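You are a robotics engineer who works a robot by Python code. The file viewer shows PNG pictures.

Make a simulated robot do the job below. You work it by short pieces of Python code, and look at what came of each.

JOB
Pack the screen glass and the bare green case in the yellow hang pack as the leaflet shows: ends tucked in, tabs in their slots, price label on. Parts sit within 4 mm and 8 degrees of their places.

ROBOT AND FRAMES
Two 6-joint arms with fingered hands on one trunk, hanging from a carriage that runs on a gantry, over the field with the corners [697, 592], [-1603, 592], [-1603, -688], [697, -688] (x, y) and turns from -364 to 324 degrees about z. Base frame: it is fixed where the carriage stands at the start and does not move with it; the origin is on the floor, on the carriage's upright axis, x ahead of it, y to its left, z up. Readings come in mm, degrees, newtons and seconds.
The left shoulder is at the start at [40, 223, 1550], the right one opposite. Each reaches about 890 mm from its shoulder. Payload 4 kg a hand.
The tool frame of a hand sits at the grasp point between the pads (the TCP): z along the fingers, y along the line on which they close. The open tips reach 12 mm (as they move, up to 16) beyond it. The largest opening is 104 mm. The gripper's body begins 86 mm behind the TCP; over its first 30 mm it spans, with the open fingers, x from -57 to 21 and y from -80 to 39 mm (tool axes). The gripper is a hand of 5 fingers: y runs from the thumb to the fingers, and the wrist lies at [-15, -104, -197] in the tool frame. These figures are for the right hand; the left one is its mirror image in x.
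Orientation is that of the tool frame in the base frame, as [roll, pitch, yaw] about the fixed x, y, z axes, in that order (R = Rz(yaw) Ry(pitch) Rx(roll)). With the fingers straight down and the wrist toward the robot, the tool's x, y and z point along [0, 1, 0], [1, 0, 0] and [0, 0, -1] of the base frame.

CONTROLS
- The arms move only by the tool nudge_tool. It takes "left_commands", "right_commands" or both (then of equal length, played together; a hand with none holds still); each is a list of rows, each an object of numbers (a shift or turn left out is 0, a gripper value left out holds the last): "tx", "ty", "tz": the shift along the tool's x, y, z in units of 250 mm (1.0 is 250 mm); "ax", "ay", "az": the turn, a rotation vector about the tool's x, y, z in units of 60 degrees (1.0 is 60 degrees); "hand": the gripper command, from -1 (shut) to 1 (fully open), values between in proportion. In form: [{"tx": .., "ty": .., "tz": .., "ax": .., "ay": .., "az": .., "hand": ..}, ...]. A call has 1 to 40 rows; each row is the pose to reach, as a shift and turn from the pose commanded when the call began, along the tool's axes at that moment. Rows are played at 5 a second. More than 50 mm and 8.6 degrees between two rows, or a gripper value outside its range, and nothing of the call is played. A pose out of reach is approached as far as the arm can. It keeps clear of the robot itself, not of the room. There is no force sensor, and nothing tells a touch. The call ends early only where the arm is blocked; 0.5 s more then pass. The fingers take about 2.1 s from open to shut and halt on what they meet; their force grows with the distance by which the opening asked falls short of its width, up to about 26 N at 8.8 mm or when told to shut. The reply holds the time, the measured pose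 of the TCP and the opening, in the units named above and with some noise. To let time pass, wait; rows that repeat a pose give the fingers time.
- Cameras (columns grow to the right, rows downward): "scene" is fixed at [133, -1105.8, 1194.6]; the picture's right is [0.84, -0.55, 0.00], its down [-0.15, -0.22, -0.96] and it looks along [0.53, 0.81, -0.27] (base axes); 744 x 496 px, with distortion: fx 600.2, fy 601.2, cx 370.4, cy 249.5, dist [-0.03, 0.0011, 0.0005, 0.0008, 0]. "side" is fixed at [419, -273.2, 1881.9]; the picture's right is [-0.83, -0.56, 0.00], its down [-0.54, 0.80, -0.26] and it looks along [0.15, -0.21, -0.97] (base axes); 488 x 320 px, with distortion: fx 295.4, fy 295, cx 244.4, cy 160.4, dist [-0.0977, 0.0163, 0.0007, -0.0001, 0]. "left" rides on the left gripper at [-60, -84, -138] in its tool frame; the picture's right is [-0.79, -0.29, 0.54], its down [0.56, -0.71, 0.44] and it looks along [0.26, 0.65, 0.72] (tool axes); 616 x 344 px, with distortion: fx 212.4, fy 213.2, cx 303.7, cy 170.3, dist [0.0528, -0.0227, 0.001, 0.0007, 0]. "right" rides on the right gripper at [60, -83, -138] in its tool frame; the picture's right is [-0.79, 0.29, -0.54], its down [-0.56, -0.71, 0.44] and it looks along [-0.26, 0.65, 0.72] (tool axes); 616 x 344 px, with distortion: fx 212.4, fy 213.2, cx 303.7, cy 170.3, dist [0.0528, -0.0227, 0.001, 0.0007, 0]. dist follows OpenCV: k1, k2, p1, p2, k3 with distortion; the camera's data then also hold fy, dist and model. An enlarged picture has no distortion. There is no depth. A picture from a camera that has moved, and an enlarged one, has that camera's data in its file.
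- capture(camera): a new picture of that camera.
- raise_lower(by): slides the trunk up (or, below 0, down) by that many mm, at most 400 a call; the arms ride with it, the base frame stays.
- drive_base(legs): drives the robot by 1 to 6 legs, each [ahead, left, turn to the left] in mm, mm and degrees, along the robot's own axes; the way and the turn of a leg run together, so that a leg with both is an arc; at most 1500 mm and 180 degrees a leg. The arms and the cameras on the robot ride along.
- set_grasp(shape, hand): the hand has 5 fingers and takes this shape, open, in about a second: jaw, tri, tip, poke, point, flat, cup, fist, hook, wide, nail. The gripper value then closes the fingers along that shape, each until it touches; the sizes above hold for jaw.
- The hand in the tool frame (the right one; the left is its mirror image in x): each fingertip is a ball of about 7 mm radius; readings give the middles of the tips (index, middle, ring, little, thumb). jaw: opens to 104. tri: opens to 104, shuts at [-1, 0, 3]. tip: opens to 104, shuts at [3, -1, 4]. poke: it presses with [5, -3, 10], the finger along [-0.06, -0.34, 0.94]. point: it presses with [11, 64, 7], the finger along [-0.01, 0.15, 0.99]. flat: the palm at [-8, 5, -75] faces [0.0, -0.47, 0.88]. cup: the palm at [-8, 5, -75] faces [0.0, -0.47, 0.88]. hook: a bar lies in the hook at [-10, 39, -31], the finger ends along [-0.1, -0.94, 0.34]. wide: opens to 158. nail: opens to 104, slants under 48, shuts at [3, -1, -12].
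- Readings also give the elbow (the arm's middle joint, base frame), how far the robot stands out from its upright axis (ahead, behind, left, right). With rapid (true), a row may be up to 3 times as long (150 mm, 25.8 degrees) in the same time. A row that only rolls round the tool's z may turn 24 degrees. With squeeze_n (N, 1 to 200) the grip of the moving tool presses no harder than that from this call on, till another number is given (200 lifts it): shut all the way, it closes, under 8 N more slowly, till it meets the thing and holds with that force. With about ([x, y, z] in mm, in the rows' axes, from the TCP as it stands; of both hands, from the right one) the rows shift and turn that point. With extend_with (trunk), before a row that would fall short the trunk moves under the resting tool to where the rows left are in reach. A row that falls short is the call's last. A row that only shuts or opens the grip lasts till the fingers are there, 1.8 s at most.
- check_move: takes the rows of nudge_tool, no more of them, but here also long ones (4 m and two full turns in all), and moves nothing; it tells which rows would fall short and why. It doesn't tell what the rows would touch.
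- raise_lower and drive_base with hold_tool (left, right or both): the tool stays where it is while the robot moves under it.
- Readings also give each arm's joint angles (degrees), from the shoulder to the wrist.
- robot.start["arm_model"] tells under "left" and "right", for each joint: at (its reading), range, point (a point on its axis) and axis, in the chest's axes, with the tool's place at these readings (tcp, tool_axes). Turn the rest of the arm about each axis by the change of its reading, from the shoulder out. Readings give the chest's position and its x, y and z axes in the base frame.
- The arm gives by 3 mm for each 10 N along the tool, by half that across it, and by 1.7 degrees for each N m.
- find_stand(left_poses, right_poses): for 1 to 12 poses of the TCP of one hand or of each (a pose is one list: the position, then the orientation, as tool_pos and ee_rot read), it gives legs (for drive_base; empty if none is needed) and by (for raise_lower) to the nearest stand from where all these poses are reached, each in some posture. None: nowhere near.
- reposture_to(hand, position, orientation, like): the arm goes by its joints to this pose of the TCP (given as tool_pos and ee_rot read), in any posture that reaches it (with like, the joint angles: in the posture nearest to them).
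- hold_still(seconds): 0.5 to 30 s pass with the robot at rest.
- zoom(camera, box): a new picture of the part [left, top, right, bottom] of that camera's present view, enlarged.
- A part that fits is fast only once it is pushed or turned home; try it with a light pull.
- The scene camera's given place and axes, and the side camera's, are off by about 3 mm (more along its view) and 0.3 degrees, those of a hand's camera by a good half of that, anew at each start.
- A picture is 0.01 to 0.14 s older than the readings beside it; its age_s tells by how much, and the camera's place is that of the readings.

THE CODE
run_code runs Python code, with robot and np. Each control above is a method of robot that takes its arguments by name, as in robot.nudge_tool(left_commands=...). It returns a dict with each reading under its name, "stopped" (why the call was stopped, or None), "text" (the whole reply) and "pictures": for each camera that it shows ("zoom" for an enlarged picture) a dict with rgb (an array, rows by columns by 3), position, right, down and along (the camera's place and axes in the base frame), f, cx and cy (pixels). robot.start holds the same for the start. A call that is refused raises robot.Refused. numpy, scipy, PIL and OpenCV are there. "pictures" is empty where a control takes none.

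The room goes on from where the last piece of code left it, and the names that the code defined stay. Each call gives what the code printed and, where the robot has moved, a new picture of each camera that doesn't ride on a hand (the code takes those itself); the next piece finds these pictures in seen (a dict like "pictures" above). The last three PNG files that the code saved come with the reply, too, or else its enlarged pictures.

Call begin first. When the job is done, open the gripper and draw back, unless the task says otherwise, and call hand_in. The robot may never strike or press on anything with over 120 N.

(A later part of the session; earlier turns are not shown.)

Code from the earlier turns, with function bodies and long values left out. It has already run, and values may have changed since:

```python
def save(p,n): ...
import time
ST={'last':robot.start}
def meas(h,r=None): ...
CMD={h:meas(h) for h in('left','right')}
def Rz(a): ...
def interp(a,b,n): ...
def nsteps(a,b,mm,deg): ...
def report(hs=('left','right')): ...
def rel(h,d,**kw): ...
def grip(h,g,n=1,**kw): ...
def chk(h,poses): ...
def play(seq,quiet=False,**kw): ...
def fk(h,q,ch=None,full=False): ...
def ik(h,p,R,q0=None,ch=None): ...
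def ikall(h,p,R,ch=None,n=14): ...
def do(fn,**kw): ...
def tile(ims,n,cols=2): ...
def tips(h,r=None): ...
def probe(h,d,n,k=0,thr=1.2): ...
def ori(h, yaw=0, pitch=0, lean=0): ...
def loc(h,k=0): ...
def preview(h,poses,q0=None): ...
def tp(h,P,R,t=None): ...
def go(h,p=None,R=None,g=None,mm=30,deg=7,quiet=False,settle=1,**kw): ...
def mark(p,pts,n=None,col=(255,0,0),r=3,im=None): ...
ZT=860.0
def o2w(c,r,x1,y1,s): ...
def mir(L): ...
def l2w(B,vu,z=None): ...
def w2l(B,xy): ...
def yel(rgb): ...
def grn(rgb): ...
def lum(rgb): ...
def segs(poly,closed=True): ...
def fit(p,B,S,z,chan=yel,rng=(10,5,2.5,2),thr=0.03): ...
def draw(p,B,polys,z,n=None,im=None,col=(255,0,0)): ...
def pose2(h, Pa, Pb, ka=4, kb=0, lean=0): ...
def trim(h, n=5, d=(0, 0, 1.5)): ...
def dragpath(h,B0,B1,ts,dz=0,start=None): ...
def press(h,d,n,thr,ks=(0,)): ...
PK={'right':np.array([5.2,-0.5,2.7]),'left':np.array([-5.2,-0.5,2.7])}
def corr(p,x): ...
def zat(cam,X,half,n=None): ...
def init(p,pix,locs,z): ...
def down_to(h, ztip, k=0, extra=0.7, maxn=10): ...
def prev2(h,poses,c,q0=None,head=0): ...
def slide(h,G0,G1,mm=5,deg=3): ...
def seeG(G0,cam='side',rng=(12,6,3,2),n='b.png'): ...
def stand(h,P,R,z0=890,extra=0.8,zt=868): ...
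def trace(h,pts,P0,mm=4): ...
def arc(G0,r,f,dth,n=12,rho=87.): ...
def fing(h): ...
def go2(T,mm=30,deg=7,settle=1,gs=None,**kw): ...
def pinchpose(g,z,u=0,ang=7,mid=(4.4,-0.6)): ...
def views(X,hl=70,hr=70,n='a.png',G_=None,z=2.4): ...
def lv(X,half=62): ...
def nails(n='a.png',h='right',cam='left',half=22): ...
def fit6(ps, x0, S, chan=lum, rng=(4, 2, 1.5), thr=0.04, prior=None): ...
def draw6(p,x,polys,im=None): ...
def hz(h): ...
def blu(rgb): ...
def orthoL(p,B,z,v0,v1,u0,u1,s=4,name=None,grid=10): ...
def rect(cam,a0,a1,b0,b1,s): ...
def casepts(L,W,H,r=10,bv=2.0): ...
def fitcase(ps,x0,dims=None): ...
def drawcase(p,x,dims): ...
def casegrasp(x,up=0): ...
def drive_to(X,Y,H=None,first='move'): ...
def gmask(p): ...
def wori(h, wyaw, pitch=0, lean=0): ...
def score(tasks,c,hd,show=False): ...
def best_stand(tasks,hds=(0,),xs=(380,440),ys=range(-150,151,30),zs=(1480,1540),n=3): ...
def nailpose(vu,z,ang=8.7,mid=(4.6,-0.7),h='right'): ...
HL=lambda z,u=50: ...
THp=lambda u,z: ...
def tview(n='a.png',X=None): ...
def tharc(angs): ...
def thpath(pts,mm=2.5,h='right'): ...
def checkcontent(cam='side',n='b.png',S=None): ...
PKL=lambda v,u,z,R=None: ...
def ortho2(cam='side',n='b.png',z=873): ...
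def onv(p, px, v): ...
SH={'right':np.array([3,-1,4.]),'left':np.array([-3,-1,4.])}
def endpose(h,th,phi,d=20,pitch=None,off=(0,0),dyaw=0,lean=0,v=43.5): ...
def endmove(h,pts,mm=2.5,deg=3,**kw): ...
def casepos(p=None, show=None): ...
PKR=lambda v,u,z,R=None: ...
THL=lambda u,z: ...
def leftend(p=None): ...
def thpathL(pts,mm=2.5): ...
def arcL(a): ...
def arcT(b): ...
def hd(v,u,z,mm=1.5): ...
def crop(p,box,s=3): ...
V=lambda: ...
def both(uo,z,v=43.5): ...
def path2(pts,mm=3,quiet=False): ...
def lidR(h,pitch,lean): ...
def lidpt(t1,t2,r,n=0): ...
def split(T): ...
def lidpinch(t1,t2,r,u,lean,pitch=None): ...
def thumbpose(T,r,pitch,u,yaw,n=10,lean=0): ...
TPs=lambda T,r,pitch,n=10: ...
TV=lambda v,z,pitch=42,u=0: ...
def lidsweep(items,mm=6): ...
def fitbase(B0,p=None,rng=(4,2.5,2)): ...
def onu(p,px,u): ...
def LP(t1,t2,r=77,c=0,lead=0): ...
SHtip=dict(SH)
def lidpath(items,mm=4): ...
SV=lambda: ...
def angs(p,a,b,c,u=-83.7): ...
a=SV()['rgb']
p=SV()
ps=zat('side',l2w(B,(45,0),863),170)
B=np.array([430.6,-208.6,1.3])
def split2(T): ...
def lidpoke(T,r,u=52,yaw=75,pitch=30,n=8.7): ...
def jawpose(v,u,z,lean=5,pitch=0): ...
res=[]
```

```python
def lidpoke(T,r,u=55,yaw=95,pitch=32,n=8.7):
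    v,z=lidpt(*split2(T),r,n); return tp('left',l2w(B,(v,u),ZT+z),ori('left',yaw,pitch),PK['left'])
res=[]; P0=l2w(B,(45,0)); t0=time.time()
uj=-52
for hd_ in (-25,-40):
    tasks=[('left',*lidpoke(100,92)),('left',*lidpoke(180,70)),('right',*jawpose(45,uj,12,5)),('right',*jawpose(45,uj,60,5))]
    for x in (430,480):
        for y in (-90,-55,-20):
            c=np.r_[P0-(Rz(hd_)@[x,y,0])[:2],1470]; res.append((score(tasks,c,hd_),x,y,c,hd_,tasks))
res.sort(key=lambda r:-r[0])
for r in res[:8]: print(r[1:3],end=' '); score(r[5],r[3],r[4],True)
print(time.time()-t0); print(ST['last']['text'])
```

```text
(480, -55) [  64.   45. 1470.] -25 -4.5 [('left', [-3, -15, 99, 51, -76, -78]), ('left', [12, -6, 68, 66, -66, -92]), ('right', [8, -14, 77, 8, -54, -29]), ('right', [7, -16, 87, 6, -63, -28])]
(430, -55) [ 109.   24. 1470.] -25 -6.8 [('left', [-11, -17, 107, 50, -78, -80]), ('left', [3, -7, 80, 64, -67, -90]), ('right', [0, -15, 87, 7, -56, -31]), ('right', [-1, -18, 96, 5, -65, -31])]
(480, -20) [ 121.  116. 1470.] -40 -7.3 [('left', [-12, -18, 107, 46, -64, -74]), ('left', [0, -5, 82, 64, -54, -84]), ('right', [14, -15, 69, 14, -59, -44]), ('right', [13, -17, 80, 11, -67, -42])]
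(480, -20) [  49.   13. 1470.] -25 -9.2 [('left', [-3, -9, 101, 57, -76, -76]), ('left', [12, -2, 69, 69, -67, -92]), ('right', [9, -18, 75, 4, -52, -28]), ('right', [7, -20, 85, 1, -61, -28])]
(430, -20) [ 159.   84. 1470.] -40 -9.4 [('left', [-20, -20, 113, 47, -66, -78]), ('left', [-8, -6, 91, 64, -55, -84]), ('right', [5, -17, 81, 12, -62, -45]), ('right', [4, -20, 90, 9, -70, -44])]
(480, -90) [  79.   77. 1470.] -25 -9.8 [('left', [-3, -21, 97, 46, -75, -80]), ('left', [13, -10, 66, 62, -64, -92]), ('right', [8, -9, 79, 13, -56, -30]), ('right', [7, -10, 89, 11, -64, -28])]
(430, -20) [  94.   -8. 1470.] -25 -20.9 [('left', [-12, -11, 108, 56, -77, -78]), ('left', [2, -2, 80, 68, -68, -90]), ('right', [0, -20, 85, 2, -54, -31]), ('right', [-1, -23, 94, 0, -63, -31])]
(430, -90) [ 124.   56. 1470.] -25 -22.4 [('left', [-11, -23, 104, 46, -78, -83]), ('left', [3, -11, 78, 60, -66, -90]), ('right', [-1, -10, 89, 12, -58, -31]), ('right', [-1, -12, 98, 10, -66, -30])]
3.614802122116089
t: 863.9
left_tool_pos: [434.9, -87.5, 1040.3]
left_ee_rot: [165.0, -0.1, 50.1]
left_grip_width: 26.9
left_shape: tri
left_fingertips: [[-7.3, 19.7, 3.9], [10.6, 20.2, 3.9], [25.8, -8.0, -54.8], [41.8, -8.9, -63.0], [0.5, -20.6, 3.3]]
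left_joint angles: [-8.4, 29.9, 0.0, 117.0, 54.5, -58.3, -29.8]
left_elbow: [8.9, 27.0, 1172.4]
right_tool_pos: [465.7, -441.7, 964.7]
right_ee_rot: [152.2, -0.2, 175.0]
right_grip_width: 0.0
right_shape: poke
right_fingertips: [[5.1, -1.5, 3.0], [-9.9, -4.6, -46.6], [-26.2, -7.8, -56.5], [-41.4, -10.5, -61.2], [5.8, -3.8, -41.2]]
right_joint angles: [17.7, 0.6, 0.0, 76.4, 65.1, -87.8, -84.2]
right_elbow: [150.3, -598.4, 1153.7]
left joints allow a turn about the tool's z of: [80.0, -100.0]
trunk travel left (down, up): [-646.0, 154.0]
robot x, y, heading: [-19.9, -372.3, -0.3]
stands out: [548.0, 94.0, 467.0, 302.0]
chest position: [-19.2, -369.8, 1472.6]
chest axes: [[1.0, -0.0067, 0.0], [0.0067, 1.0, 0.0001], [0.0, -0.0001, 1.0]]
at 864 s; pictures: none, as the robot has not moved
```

```python
do('set_grasp',shape='poke',hand='left')
LK=lambda T,r,n=8.7: lidpoke(T,r,u=40,yaw=60,pitch=24,n=n)
print(preview('left',[LK(95,125),LK(95,93),LK(140,82),LK(180,70)])); chk('left',[LK(95,125),LK(95,93),LK(140,82),LK(180,70)])
go('left',*LK(92,135)); go('left',*LK(96,94),mm=8)
def lk(items,mm=5):
    seq=[];cur=CMD['left']
    for it in items:
        b=LK(*it); seq+=interp(cur,b,nsteps(cur,b,mm,4)); cur=b
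    play({'left':seq+[seq[-1]]}); t=tips('left')[0]; print(w2l(B,t),t[2]-ZT,loc('left',0))
a=SV()['rgb']
lk([(105,94),(113,91.5),(121,89),(130,86)])
p=SV(); tile([a,p['rgb']],'a.png',1)
```

```text
-> [ -4.  22.   0. 107.  73. -66. -60.] err 0.0 minq2 22
  -> [ -4.  20.   0. 102.  73. -64. -65.] err 0.0 minq2 20
  -> [  9.  16.   0.  83.  73. -66. -74.] err 0.0 minq2 16
  -> [ 16.  13.   0.  65.  75. -64. -86.] err 0.0 minq2 13
True
every row is in reach
left fingertips at the last pose, as now bent (base frame): [[499.0, -169.0, 886.0], [501.0, -140.0, 929.0], [512.0, -127.0, 931.0], [524.0, -115.0, 934.0], [485.0, -156.0, 922.0]]
left pos [ 419.4 -166.3 1014. ] rpy [156.3   0.1  30.1] err [-0.66 -0.53  2.74] [0.21 0.24 0.1 ] w 0.3 q [ -5.  23.   0. 110.  72. -66. -57.]
left pos [ 425.5 -166.5  973.1] rpy [156.3   0.1  30.1] err [-0.19 -0.86  2.31] [0.21 0.24 0.1 ] w 0.3 q [ -4.  20.   0. 102.  72. -65. -64.]
left pos [ 476.2 -165.3  951.5] rpy [156.3   0.1  30.1] err [-1.41 -0.84  1.33] [0.21 0.24 0.1 ] w 0.3 q [  6.  16.   0.  88.  72. -67. -70.]
[42.61 40.72] 88.31154024661214 [-4.2 -1.8  2.7]
at 872 s; pictures: scene, side, a.png
```

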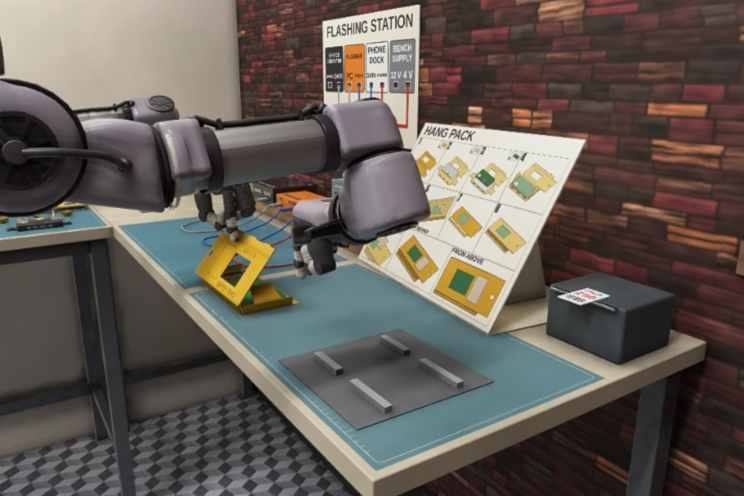

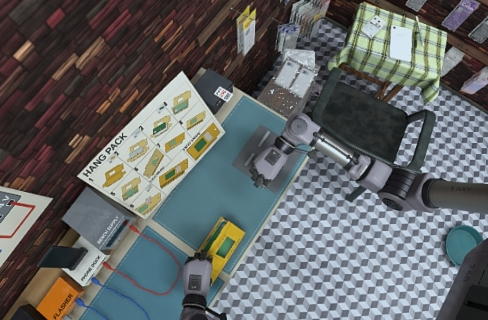

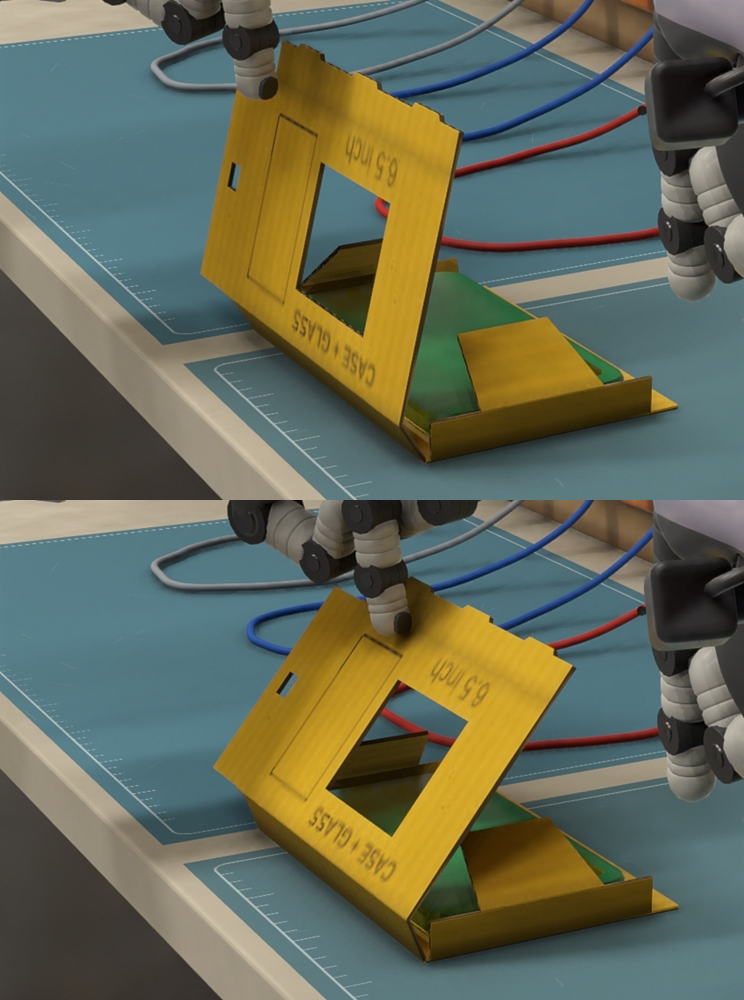

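```python
lk([(138,83.5),(145,81.5),(152,80)])
a=SV()['rgb']
lk([(158,78.5),(163,77.5),(168,76.5)],mm=4)
p=SV(); tile([a,p['rgb']],'a.png',1)
```

```text
left pos [ 499.2 -162.8  925.9] rpy [156.3   0.1  30.1] err [0.46 1.18 1.28] [0.21 0.24 0.1 ] w 0.3 q [ 12.  15.   0.  76.  73. -66. -77.]
[65.61 39.27] 62.38607813435715 [-5.9  0.8  4.2]
left pos [ 505.9 -163.6  904.4] rpy [156.3   0.1  30.1] err [-0.42  0.21  0.52] [0.21 0.24 0.1 ] w 0.3 q [ 15.  14.   0.  69.  74. -65. -82.]
[71.1  42.97] 41.0271280470206 [-4.7 -3.4  2.2]
at 876 s; pictures: scene, side, a.png
```

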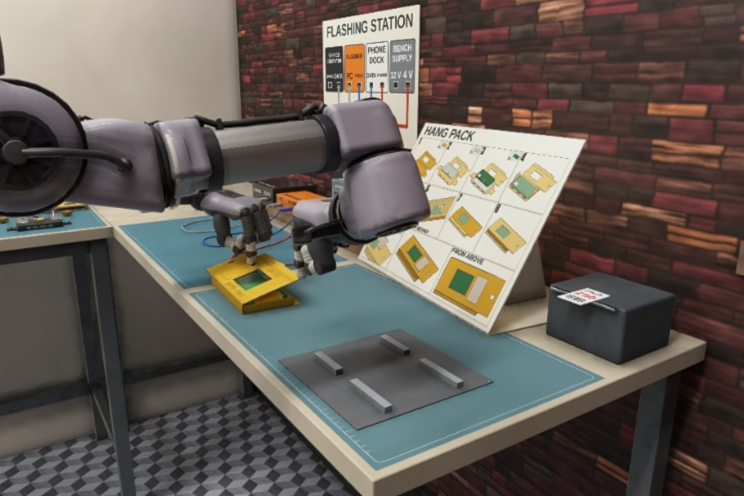

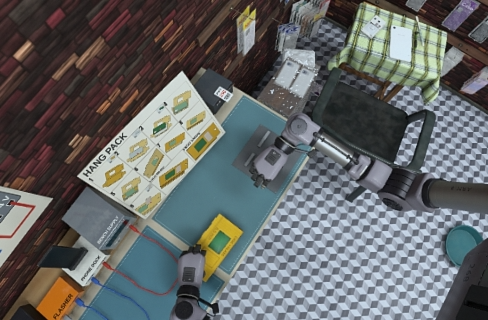

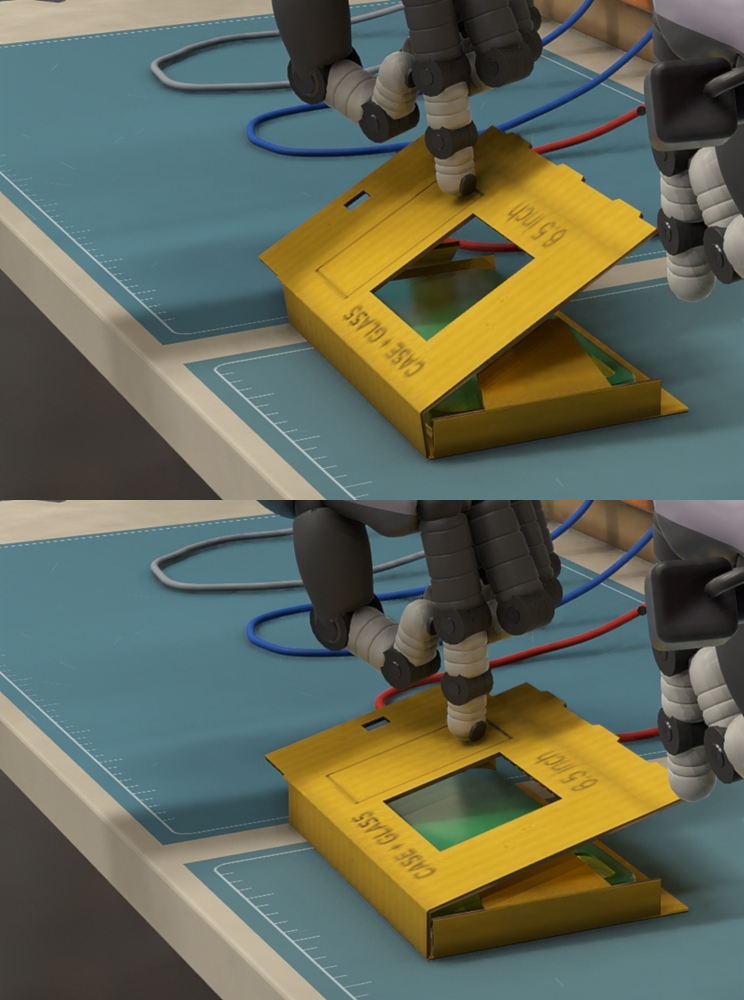

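```python
for dz in (-8,-5,-2,-1.5):
    rel('left',[0.3,0,dz],mm=3,quiet=True); t=tips('left')[0]; print(w2l(B,t),round(t[2]-ZT,1),loc('left',0),meas('left')[0]-CMD['left'][0])
p=zat('scene',l2w(B,(50,-70),875),50,'a.png')
ps=zat('side',l2w(B,(45,0),863),170); orthoL(ps,B,878,-25,125,-125,135,s=4,name='b.png');
```

```text
[67.53 46.95] 33.8 [-5.5 -8.6 -1.2] [-0.62 -0.79  0.22]
[68.77 48.8 ] 30.1 [-5.5 -8.6 -1.2] [0.28 1.11 1.62]
[66.85 48.05] 27.9 [-5.5 -8.6 -1.2] [-1.92  0.31  1.32]
[68.56 47.44] 26.6 [-5.4 -7.7 -0.6] [-1.12  0.61  1.72]
at 879 s; pictures: scene, side, a.png, b.png
```

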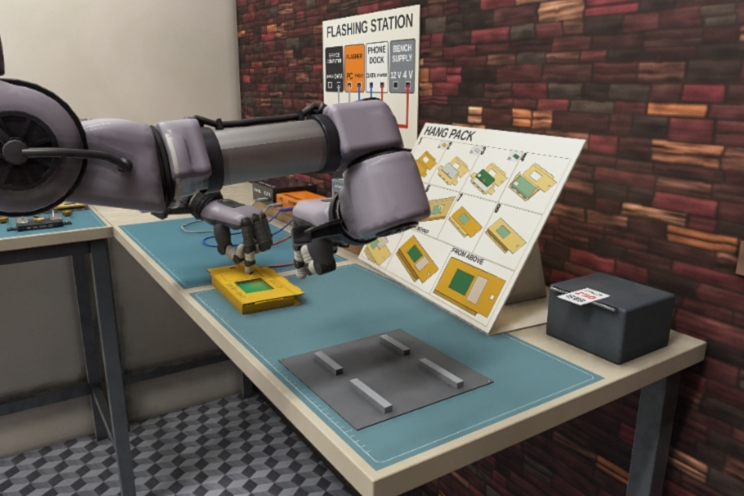

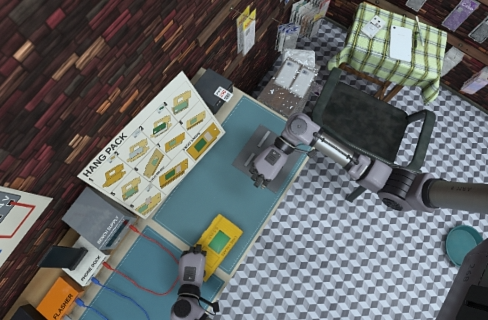

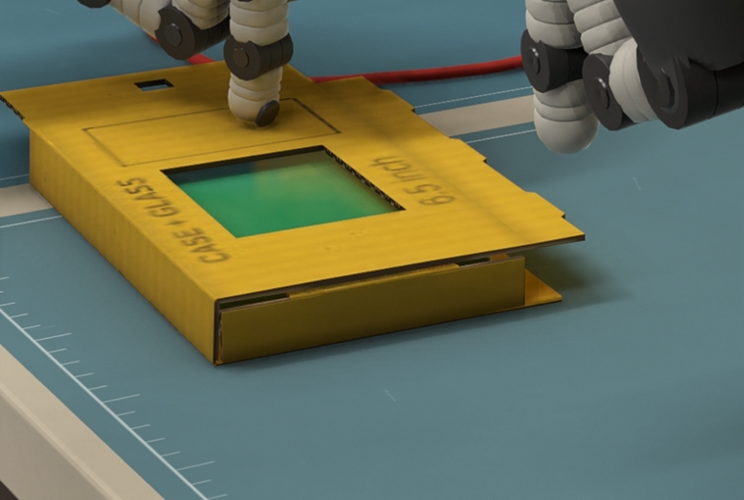

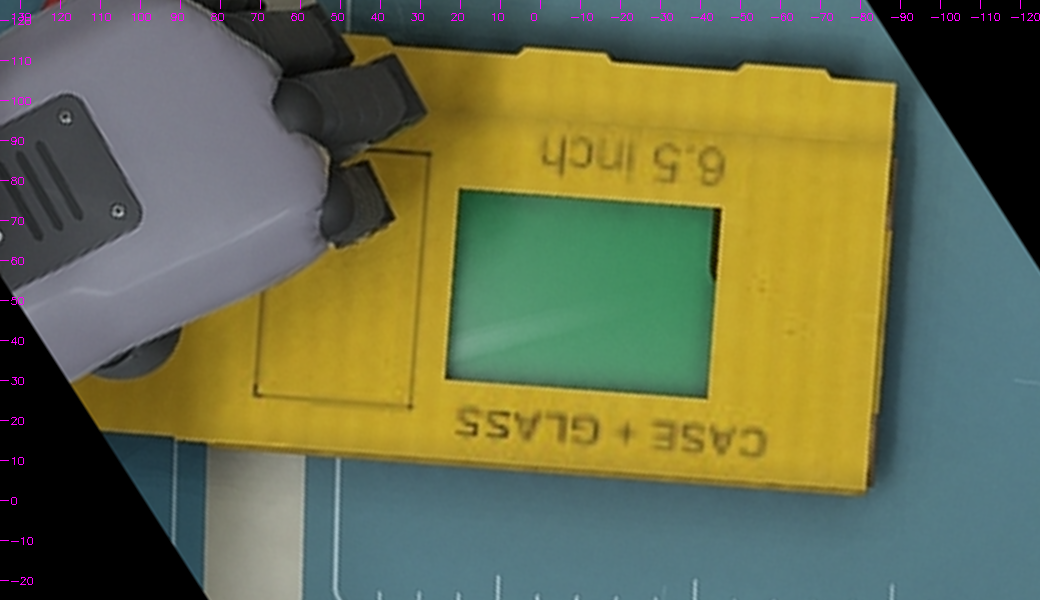

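```python
WINC=[(19.7,-40.3),(67.4,-40.3),(67.4,25.6),(19.7,25.6)]
Bc=fit(ps,[438.8,-207,-3.0],segs(WINC),878.3,rng=(5,2.5,2))
B=np.array(Bc)
lk([(174,63),(168,64),(160,65),(150,66),(140,67),(130,69),(120,72),(112,80)],mm=6)
go('left',CMD['left'][0]+[-10,60,70],quiet=True)
p=SV(); save(p,'a.png')
ps=zat('side',l2w(B,(45,0),863),170); orthoL(ps,B,862,-25,105,-125,125,s=4,name='b.png');
```

```text
fit [ 439.26 -208.67   -3.57] n 86 of 86 med 0.46
left pos [ 459.4 -166.1  955.4] rpy [156.3   0.   30.3] err [-1.07  0.4   0.3 ] [0.26 0.15 0.3 ] w 0.3 q [  3.  17.   0.  92.  72. -66. -69.]
[13.13 41.57] 92.29577125933633 [-4.8 -1.8  2.6]
at 885 s; pictures: scene, side, a.png, b.png
```

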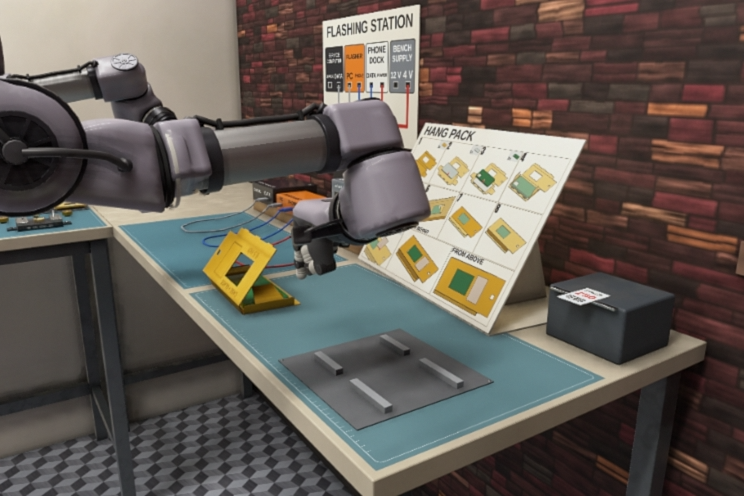

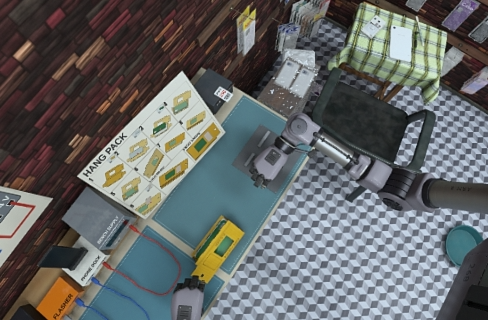

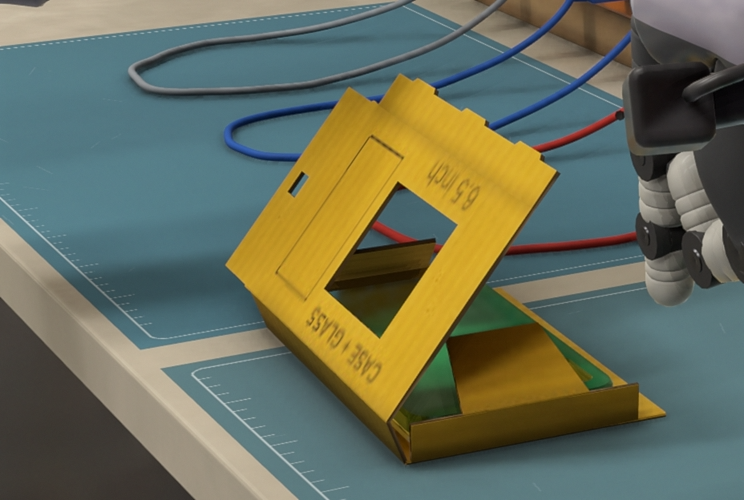

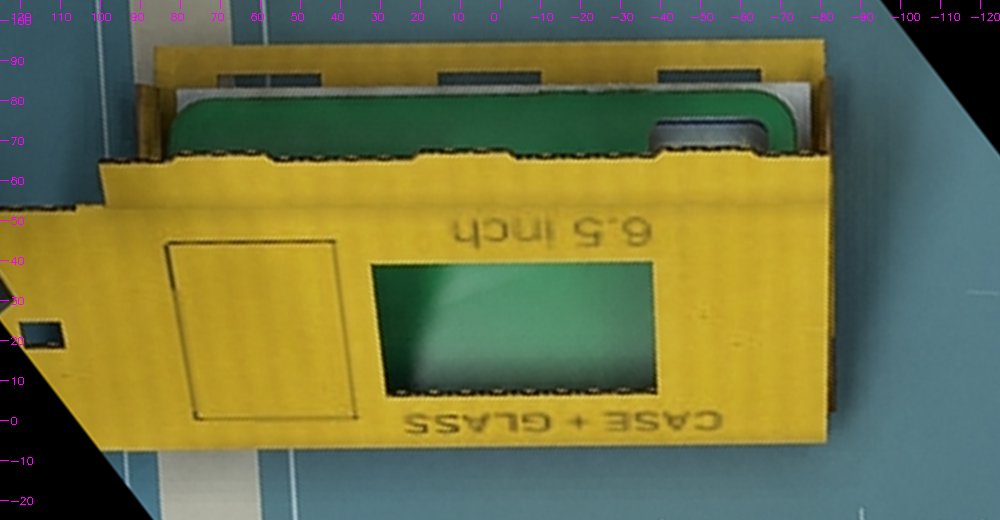

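```python
B=np.array([438.6,-206.7,-3.0])
def split2(T):
    t1=min(66+(T-130)*0.54,88); return t1,T-t1
res=[]; P0=l2w(B,(45,0))
for uj,lean in [(-42,7)]:
  for hd_ in (-20,-30):
    tasks=[('left',*lidpoke(124,88,u=58,yaw=95,pitch=32)),('left',*lidpoke(180,72,u=58,yaw=95,pitch=30)),('right',*jawpose(45,uj,12,lean)),('right',*jawpose(45,uj,50,lean,5))]
    for x,z in ((480,1470),(470,1520),(510,1450)):
        for y in (-85,-65):
            c=np.r_[P0-(Rz(hd_)@[x,y,0])[:2],z]; res.append((score(tasks,c,hd_),x,y,c,hd_,tasks))
res.sort(key=lambda r:-r[0])
for r in res[:8]: print(r[1:3],end=' '); score(r[5],r[3],r[4],True)
```

```text
(470, -65) [ 109.   82. 1520.] -30 -0.5 [('left', [0, -11, 85, 58, -64, -85]), ('left', [12, -7, 59, 67, -57, -98]), ('right', [9, -11, 68, 15, -47, -33]), ('right', [4, -11, 79, 17, -50, -35])]
(470, -85) [  71.   32. 1520.] -20 -0.5 [('left', [8, -11, 76, 59, -71, -90]), ('left', [25, -7, 40, 69, -62, -108]), ('right', [5, -11, 71, 9, -43, -22]), ('right', [1, -12, 82, 11, -46, -24])]
(510, -85) [  33.   45. 1450.] -20 -1.7 [('left', [12, -12, 83, 55, -77, -79]), ('left', [23, -8, 57, 61, -68, -92]), ('right', [9, -12, 79, 6, -55, -18]), ('right', [6, -13, 89, 7, -57, -20])]
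(480, -85) [  62.   35. 1470.] -20 -2.1 [('left', [7, -13, 86, 55, -76, -82]), ('left', [18, -9, 60, 61, -68, -94]), ('right', [5, -12, 81, 6, -52, -20]), ('right', [1, -13, 91, 8, -54, -22])]
(510, -65) [  74.  102. 1450.] -30 -2.3 [('left', [4, -13, 92, 51, -70, -74]), ('left', [13, -8, 71, 59, -62, -84]), ('right', [13, -12, 75, 11, -58, -29]), ('right', [10, -13, 85, 13, -61, -30])]
(480, -65) [ 100.   87. 1470.] -30 -2.5 [('left', [0, -13, 94, 52, -69, -78]), ('left', [9, -8, 73, 60, -62, -87]), ('right', [8, -13, 78, 12, -56, -30]), ('right', [5, -13, 88, 14, -59, -32])]
(470, -85) [ 119.  100. 1520.] -30 -3.0 [('left', [0, -14, 84, 55, -63, -86]), ('left', [13, -9, 57, 66, -56, -99]), ('right', [9, -9, 69, 18, -48, -34]), ('right', [4, -9, 80, 20, -51, -35])]
(470, -65) [  64.   13. 1520.] -20 -3.2 [('left', [7, -8, 77, 61, -72, -89]), ('left', [24, -5, 41, 70, -64, -107]), ('right', [6, -13, 70, 6, -42, -21]), ('right', [1, -14, 81, 8, -45, -23])]
at 885 s; pictures: none, as the robot has not moved
```

```python
go2({'left':([380,-150,1050],ori('left',65,30)),'right':([430,-520,1030],ori('right',35,10,5))},quiet=True)
do('raise_lower',by=48)
do('set_grasp',shape='jaw',hand='right')
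drive_to(113,88,-30)
print(ST['last']['right_fingertips']); report()
LK=lambda T,r,n=8.7: lidpoke(T,r,u=64,yaw=100,pitch=33,n=n)
UJ,LJ=-48,6
chk('left',[LK(118,120),LK(124,88),LK(180,72)]); chk('right',[jawpose(45,UJ-40,120,LJ+10,5),jawpose(45,UJ,50,LJ),jawpose(45,UJ,12,LJ)]);
```

```text
base [-19.9, -372.3, -0.3] chest [-20.9, -369.5, 1518.2]
base [112.5, 82.6, -30.0] chest [114.1, 83.1, 1517.4]
[[9.5, 54.2, 3.9], [-9.9, 59.4, 4.3], [-30.6, 58.3, 0.0], [-53.4, 52.3, -16.7], [0.3, -60.1, 2.1]]
left pos [ 570.9   74.6 1097.9] rpy [150.    0.1  -4.7] err [0. 0. 0.] [0. 0. 0.] w 0.3 q [-12.  38.   0. 116.  93. -58. -62.]
right pos [ 430.2 -272.4 1078. ] rpy [170.1  -5.   95.2] err [0. 0. 0.] [0. 0. 0.] w 103.2 q [ -2.  -6.   0. 118.  24. -79. -32.]
every row is in reach
left fingertips at the last pose, as now bent (base frame): [[512.0, -145.0, 886.0], [532.0, -119.0, 926.0], [549.0, -115.0, 931.0], [566.0, -112.0, 935.0], [516.0, -120.0, 922.0]]
right hand would fall short: row 2 (row 2: the arm would meet the robot's body; short by 6.0 mm and 1.0 degrees; another posture of the arm reaches the last pose; with extend_with the robot looks for a place from which the rows are in reach)
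right fingertips at the last pose, as now bent (base frame): [[535.0, -250.0, 869.0], [539.0, -270.0, 867.0], [538.0, -291.0, 869.0], [531.0, -315.0, 883.0], [421.0, -254.0, 870.0]]
at 894 s; pictures: scene, side
```

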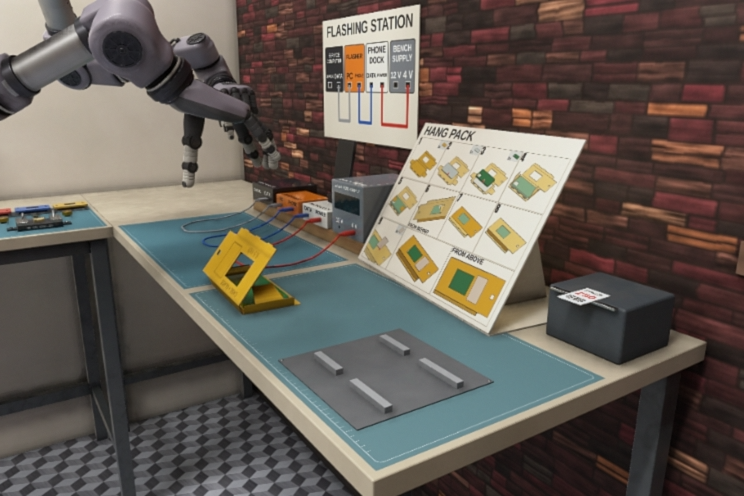

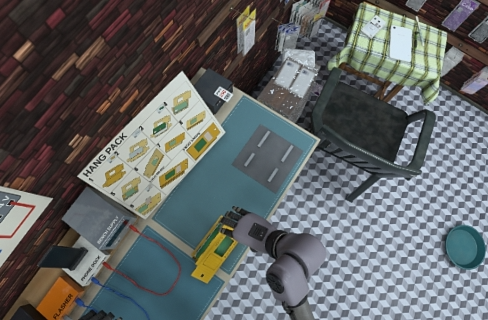

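```python
do('drive_base',legs=[[0,18,0]])
chk('left',[LK(118,120),LK(124,88),LK(150,80),LK(180,72),lidpoke(180,80,u=55,yaw=100,pitch=30)]); chk('right',[jawpose(45,UJ-40,120,LJ+10,5),jawpose(45,UJ,50,LJ),jawpose(45,UJ,25,LJ),jawpose(45,UJ,12,LJ),jawpose(45,UJ+8,12,LJ-2)]);
```

```text
base [123.3, 100.1, -29.9] chest [123.4, 99.2, 1517.1]
left hand would fall short: row 1, 2 (row 1: the arm would meet the robot's body; short by 13.0 mm and 0.0 degrees; another posture of the arm reaches the last pose; with extend_with the robot looks for a place from which the rows are in reach)
left fingertips at the last pose, as now bent (base frame): [[520.0, -156.0, 884.0], [540.0, -131.0, 926.0], [557.0, -127.0, 932.0], [574.0, -125.0, 935.0], [524.0, -132.0, 921.0]]
every row is in reach
right fingertips at the last pose, as now bent (base frame): [[537.0, -241.0, 869.0], [541.0, -261.0, 868.0], [540.0, -283.0, 870.0], [532.0, -306.0, 886.0], [422.0, -245.0, 870.0]]
at 895 s; pictures: scene, side
```

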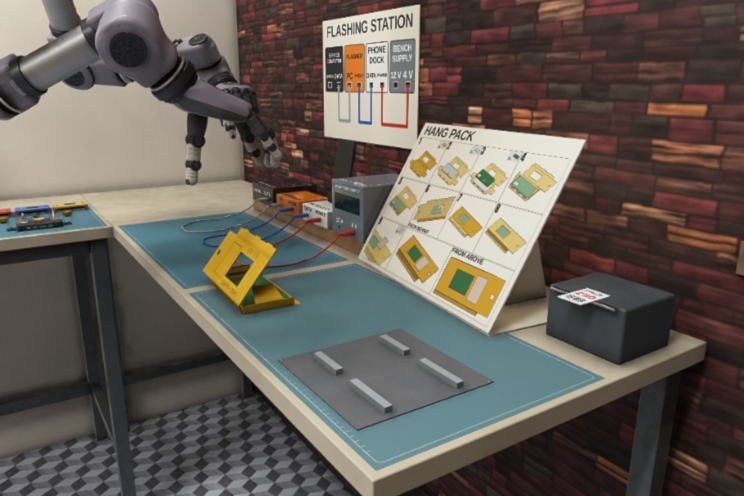

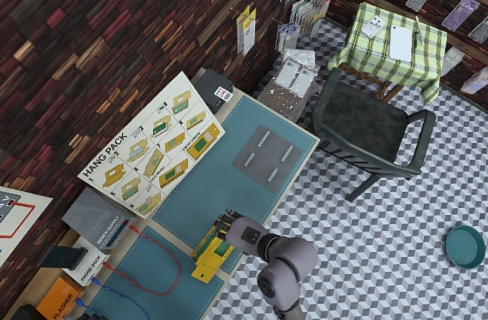

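```python
LK=lambda T,r,n=8.7: lidpoke(T,r,u=68,yaw=102,pitch=float(np.interp(T,[130,178],[42,31])),n=n)
r=chk('left',[LK(130,100,30),LK(130,88,14),LK(130,88),LK(150,80),LK(180,74)])
if 'every row' in r['text']:
    go('right',*jawpose(45,UJ-70,150,LJ+10,5),quiet=True)
    go('left',*LK(130,100,30)); trim('left',4); go('left',*LK(130,88,13),mm=8)
    a=SV()['rgb']
    lk([(130,88),(138,85),(145,82),(152,79.5),(158,78),(163,77),(168,76),(173,75.5),(177,75)],mm=5)
    p=SV(); tile([a,p['rgb']],'a.png',1)
```

```text
every row is in reach
left fingertips at the last pose, as now bent (base frame): [[515.0, -142.0, 884.0], [536.0, -118.0, 926.0], [553.0, -115.0, 931.0], [570.0, -112.0, 935.0], [519.0, -118.0, 921.0]]
left pos [ 483.3 -136.9  972.9] rpy [138.1   0.2 -12.2] err [ 0.93  3.4  -0.76] [ 0.14  0.17 -0.2 ] w 0.3 q [  2.  -7.   0.  81.  73. -70. -93.]
trim left [ 0.01  0.42 -1.49] sd [0.4  0.79 0.31] [ 0.14  0.17 -0.2 ]
left pos [ 487.9 -141.1  953.2] rpy [138.   -0.4 -11.6] err [ 0.23 -0.53 -0.34] [-0.08 -0.39  0.4 ] w 0.3 q [  5.  -7.   0.  74.  76. -68. -98.]
left pos [ 520.9 -143.8  892.5] rpy [148.8  -0.5 -11.8] err [-0.34 -1.01  0.53] [-0.07 -0.5   0.2 ] w 0.3 q [  15.   -7.    0.   55.   68.  -63. -102.]
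[74.   66.69] 29.54758074677943 [-4.8 -0.5  3.1]
at 906 s; pictures: scene, side, a.png
```

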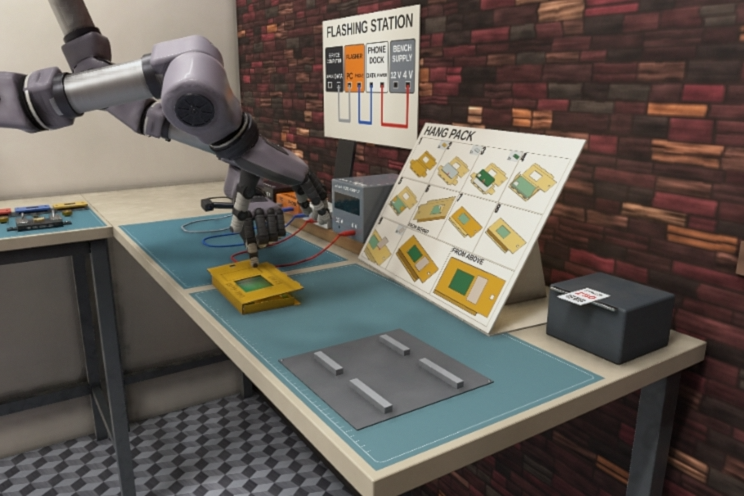

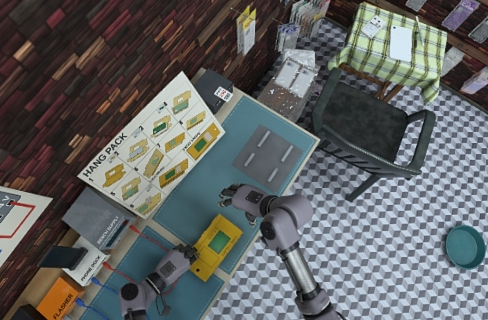

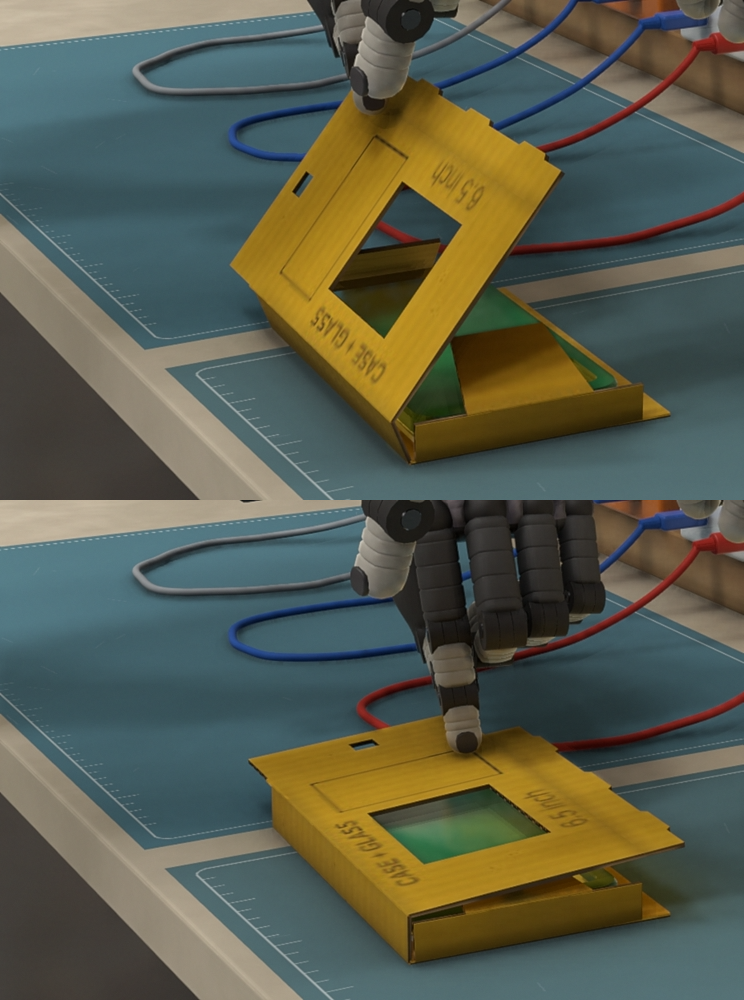

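```python
for dz in (-3,-1.5,-1):
    rel('left',[0,0,dz],mm=3,quiet=True); t=tips('left')[0]; print(w2l(B,t),round(t[2]-ZT,1),loc('left',0),meas('left')[0]-CMD['left'][0])
def fitlid(B0,z=878.0,show='b.png'):
    ps=zat('side',l2w(B0,(45,0),863),170)
    S=segs(WINC)+[((-1,80),(-1,-80))]
    b=fit(ps,B0,S,z,rng=(4,2.5,1.5)); orthoL(ps,b,z,-25,125,-125,135,s=4,name=show); return b
Bc=fitlid(B)
p=zat('scene',l2w(B,(60,-83),872),30,'a.png')
```

```text
[74.48 67.01] 26.4 [-4.8 -0.5  3.1] [ 0.16 -0.71  0.43]
[75.14 67.75] 25.9 [-4.8 -0.5  3.1] [ 0.86 -0.01  1.43]
[73.52 64.62] 23.1 [-6.4  1.6  4.5] [ 1.16 -0.91 -0.27]
fit [ 438.84 -208.7    -3.23] n 149 of 149 med 0.15
at 908 s; pictures: scene, side, b.png, a.png
```

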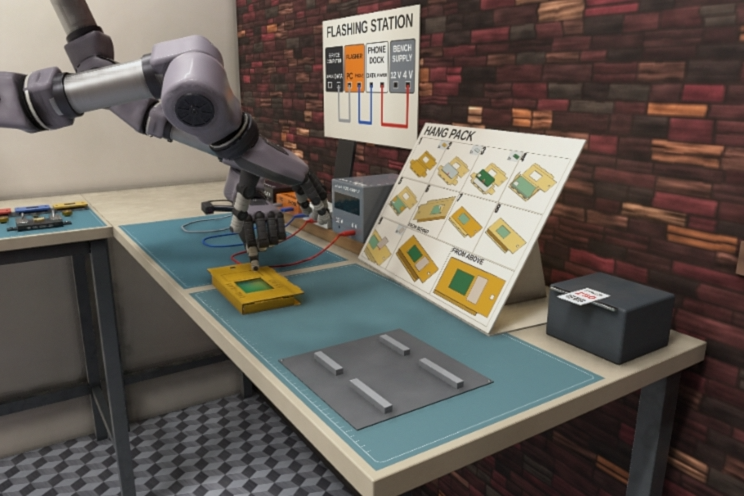

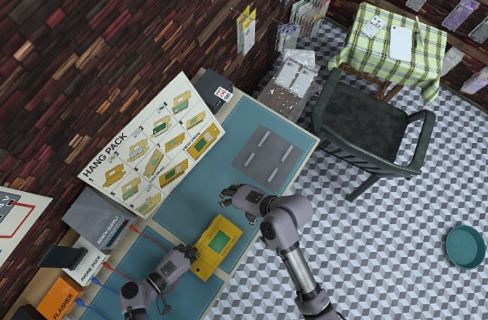

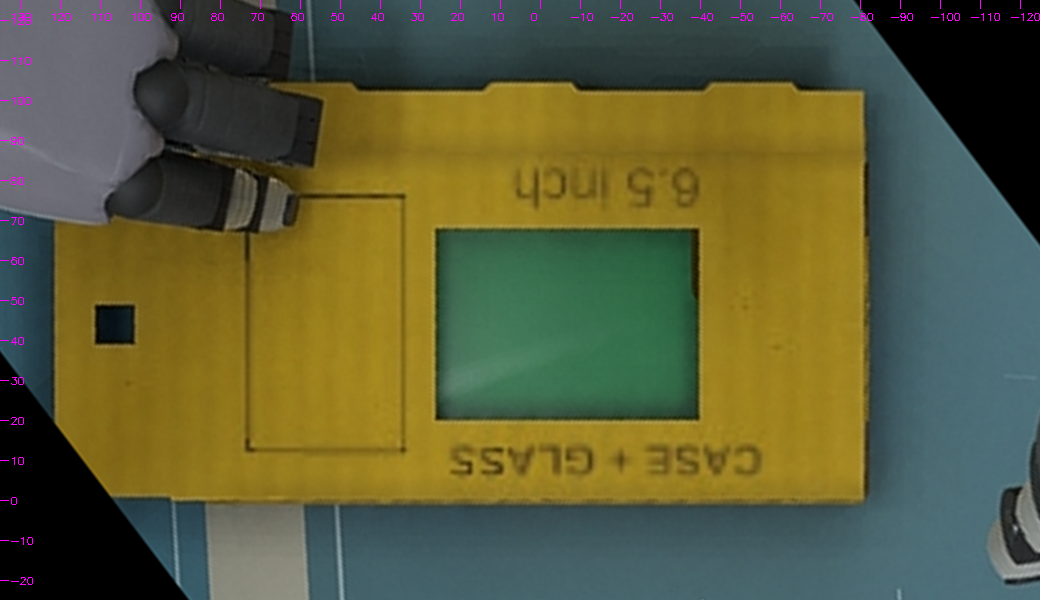

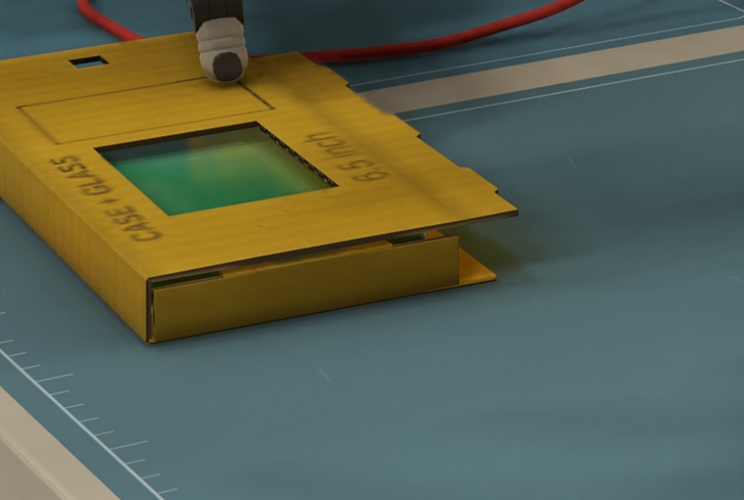

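```python
B=np.array([438.8,-206.5,-3.2]); UJ,LJ=-44,4
chk('right',[jawpose(43,UJ,70,LJ+4),jawpose(43,UJ,38,LJ),jawpose(43,UJ,12,LJ)])
go('right',*jawpose(43,UJ-10,75,LJ+5),g=0.87)
go('right',*jawpose(43,UJ,45,LJ),mm=10,quiet=True); trim('right',4)
go('right',*jawpose(43,UJ,36,LJ),mm=5)
def rt():
    t=tips('right'); print('v,u',w2l(B,t).round(1).tolist(),'z',(t[:,2]-ZT).round(1),'w',ST['last']['right_grip_width'],'err',meas('right')[0]-CMD['right'][0])
rt()
EV=lambda: zat('scene',l2w(B,(55,-70),880),30)
p=EV(); save(p,'a.png'); save(robot.zoom(camera='right',box=[120,100,460,344])['pictures']['zoom'],'c.png'); save(robot.zoom(camera='left',box=[216,80,456,280])['pictures']['zoom'],'b.png')
```

```text
every row is in reach
right fingertips at the last pose, as now bent (base frame): [[535.0, -245.0, 869.0], [538.0, -265.0, 868.0], [537.0, -287.0, 870.0], [530.0, -310.0, 886.0], [420.0, -249.0, 870.0]]
right pos [ 478.9 -262.6  936. ] rpy [179.5  -9.2  87.2] err [0.18 0.22 1.  ] [ 0.17 -0.5   0.32] w 95.8 q [  6.  -8.   0.  84.  18. -61. -30.]
trim right [0.82 0.91 0.4 ] sd [0.85 0.6  0.8 ] [-0.01 -0.2   0.29]
right pos [ 479.2 -253.5  896.7] rpy [-179.8   -4.3   86.4] err [-0.08 -0.67  0.7 ] [ 0.31  0.18 -0.39] w 95.8 q [  6. -10.   0.  77.  12. -52. -32.]
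v,u [[97.7, -33.7], [99.1, -54.2], [98.2, -76.1], [91.9, -99.6], [-13.2, -44.0]] z [33.4 31.2 34.4 47.4 33.5] w 95.8 err [-0.08 -0.67  0.7 ]
at 915 s; pictures: scene, side, a.png, c.png, b.png
```

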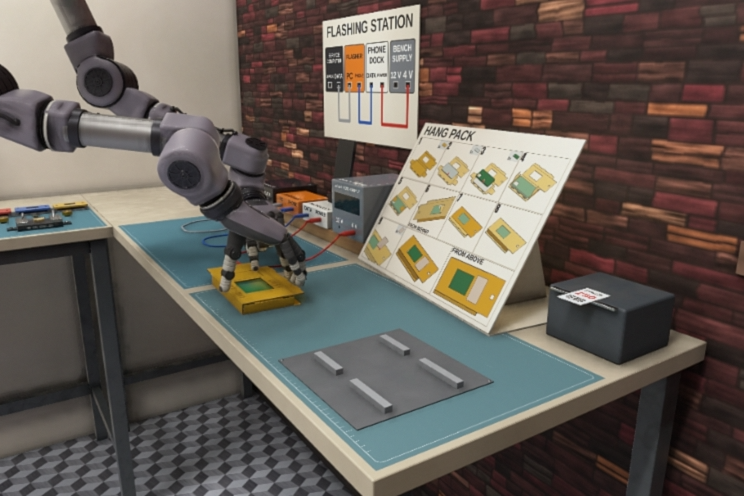

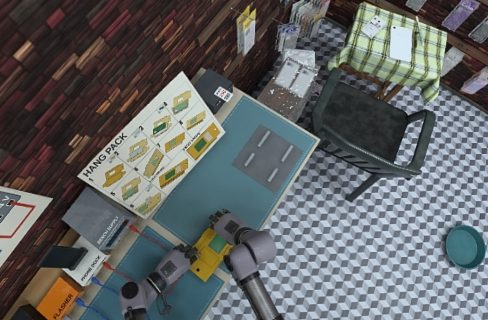

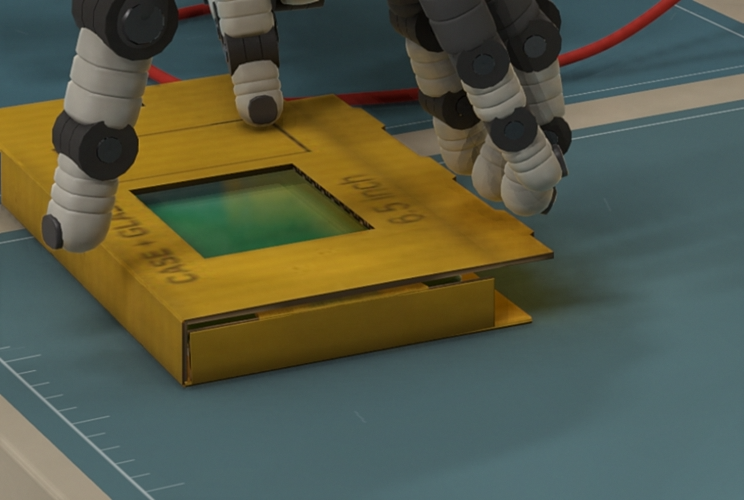

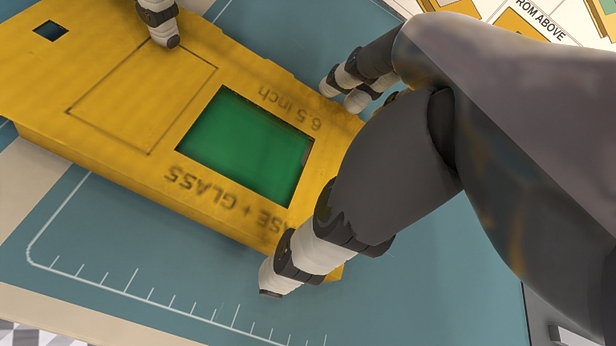

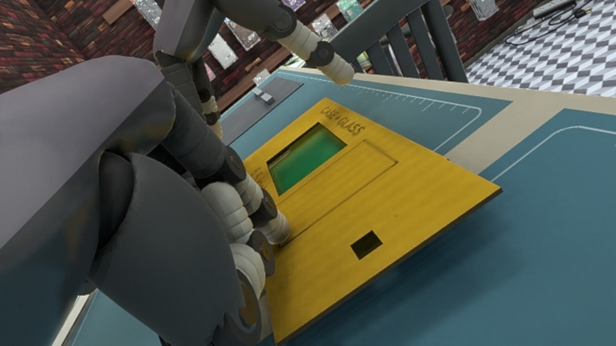

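```python
for z in (33,30,27,24,21,18):
    go('right',*jawpose(43,UJ,z,LJ),mm=3,quiet=True); print(z,end=' '); rt()
print(ST['last']['right_fingertips']); report(['left'])
p=EV(); save(p,'a.png')
```

```text
33 v,u [[98.5, -33.6], [99.9, -54.1], [99.0, -76.0], [92.7, -99.5], [-12.4, -44.0]] z [30.8 28.6 31.8 44.8 30.9] w 95.8 err [ 0.72 -0.67  1.1 ]
30 v,u [[97.6, -33.5], [99.0, -54.0], [98.1, -75.9], [91.8, -99.4], [-13.4, -43.8]] z [27.2 25.  28.2 41.2 27.3] w 95.9 err [-0.18 -0.47  0.5 ]
27 v,u [[99.3, -34.5], [100.7, -55.0], [99.9, -76.9], [93.5, -100.4], [-11.7, -45.0]] z [25.1 23.  26.3 39.3 24.7] w 95.8 err [ 1.42 -1.67  1.2 ]
24 v,u [[99.0, -34.2], [100.4, -54.7], [99.6, -76.6], [93.2, -100.0], [-12.0, -44.8]] z [25.7 23.6 26.9 39.9 24.7] w 95.8 err [ 1.12 -1.37  4.5 ]
21 v,u [[100.3, -34.4], [101.7, -54.9], [100.8, -76.8], [94.4, -100.3], [-10.7, -44.9]] z [23.5 21.4 24.7 37.6 22.1] w 95.8 err [ 2.42 -1.57  5.1 ]
18 v,u [[98.5, -33.3], [98.9, -54.3], [99.2, -75.7], [92.7, -99.2], [-12.4, -44.1]] z [20.1 19.6 21.2 34.2 17.9] w 94.8 err [ 0.72 -0.57  4.3 ]
[[11.1, 54.7, 4.0], [-9.8, 55.1, 3.0], [-31.1, 55.5, -0.2], [-53.6, 49.3, -14.9], [0.0, -56.2, 3.4]]
left pos [ 522.4 -144.3  888.1] rpy [148.7  -0.5 -11.8] err [ 1.16 -1.51  1.63] [-0.17 -0.47  0.2 ] w 0.3 q [  16.   -7.    0.   52.   69.  -62. -104.]
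at 918 s; pictures: scene, side, a.png
```

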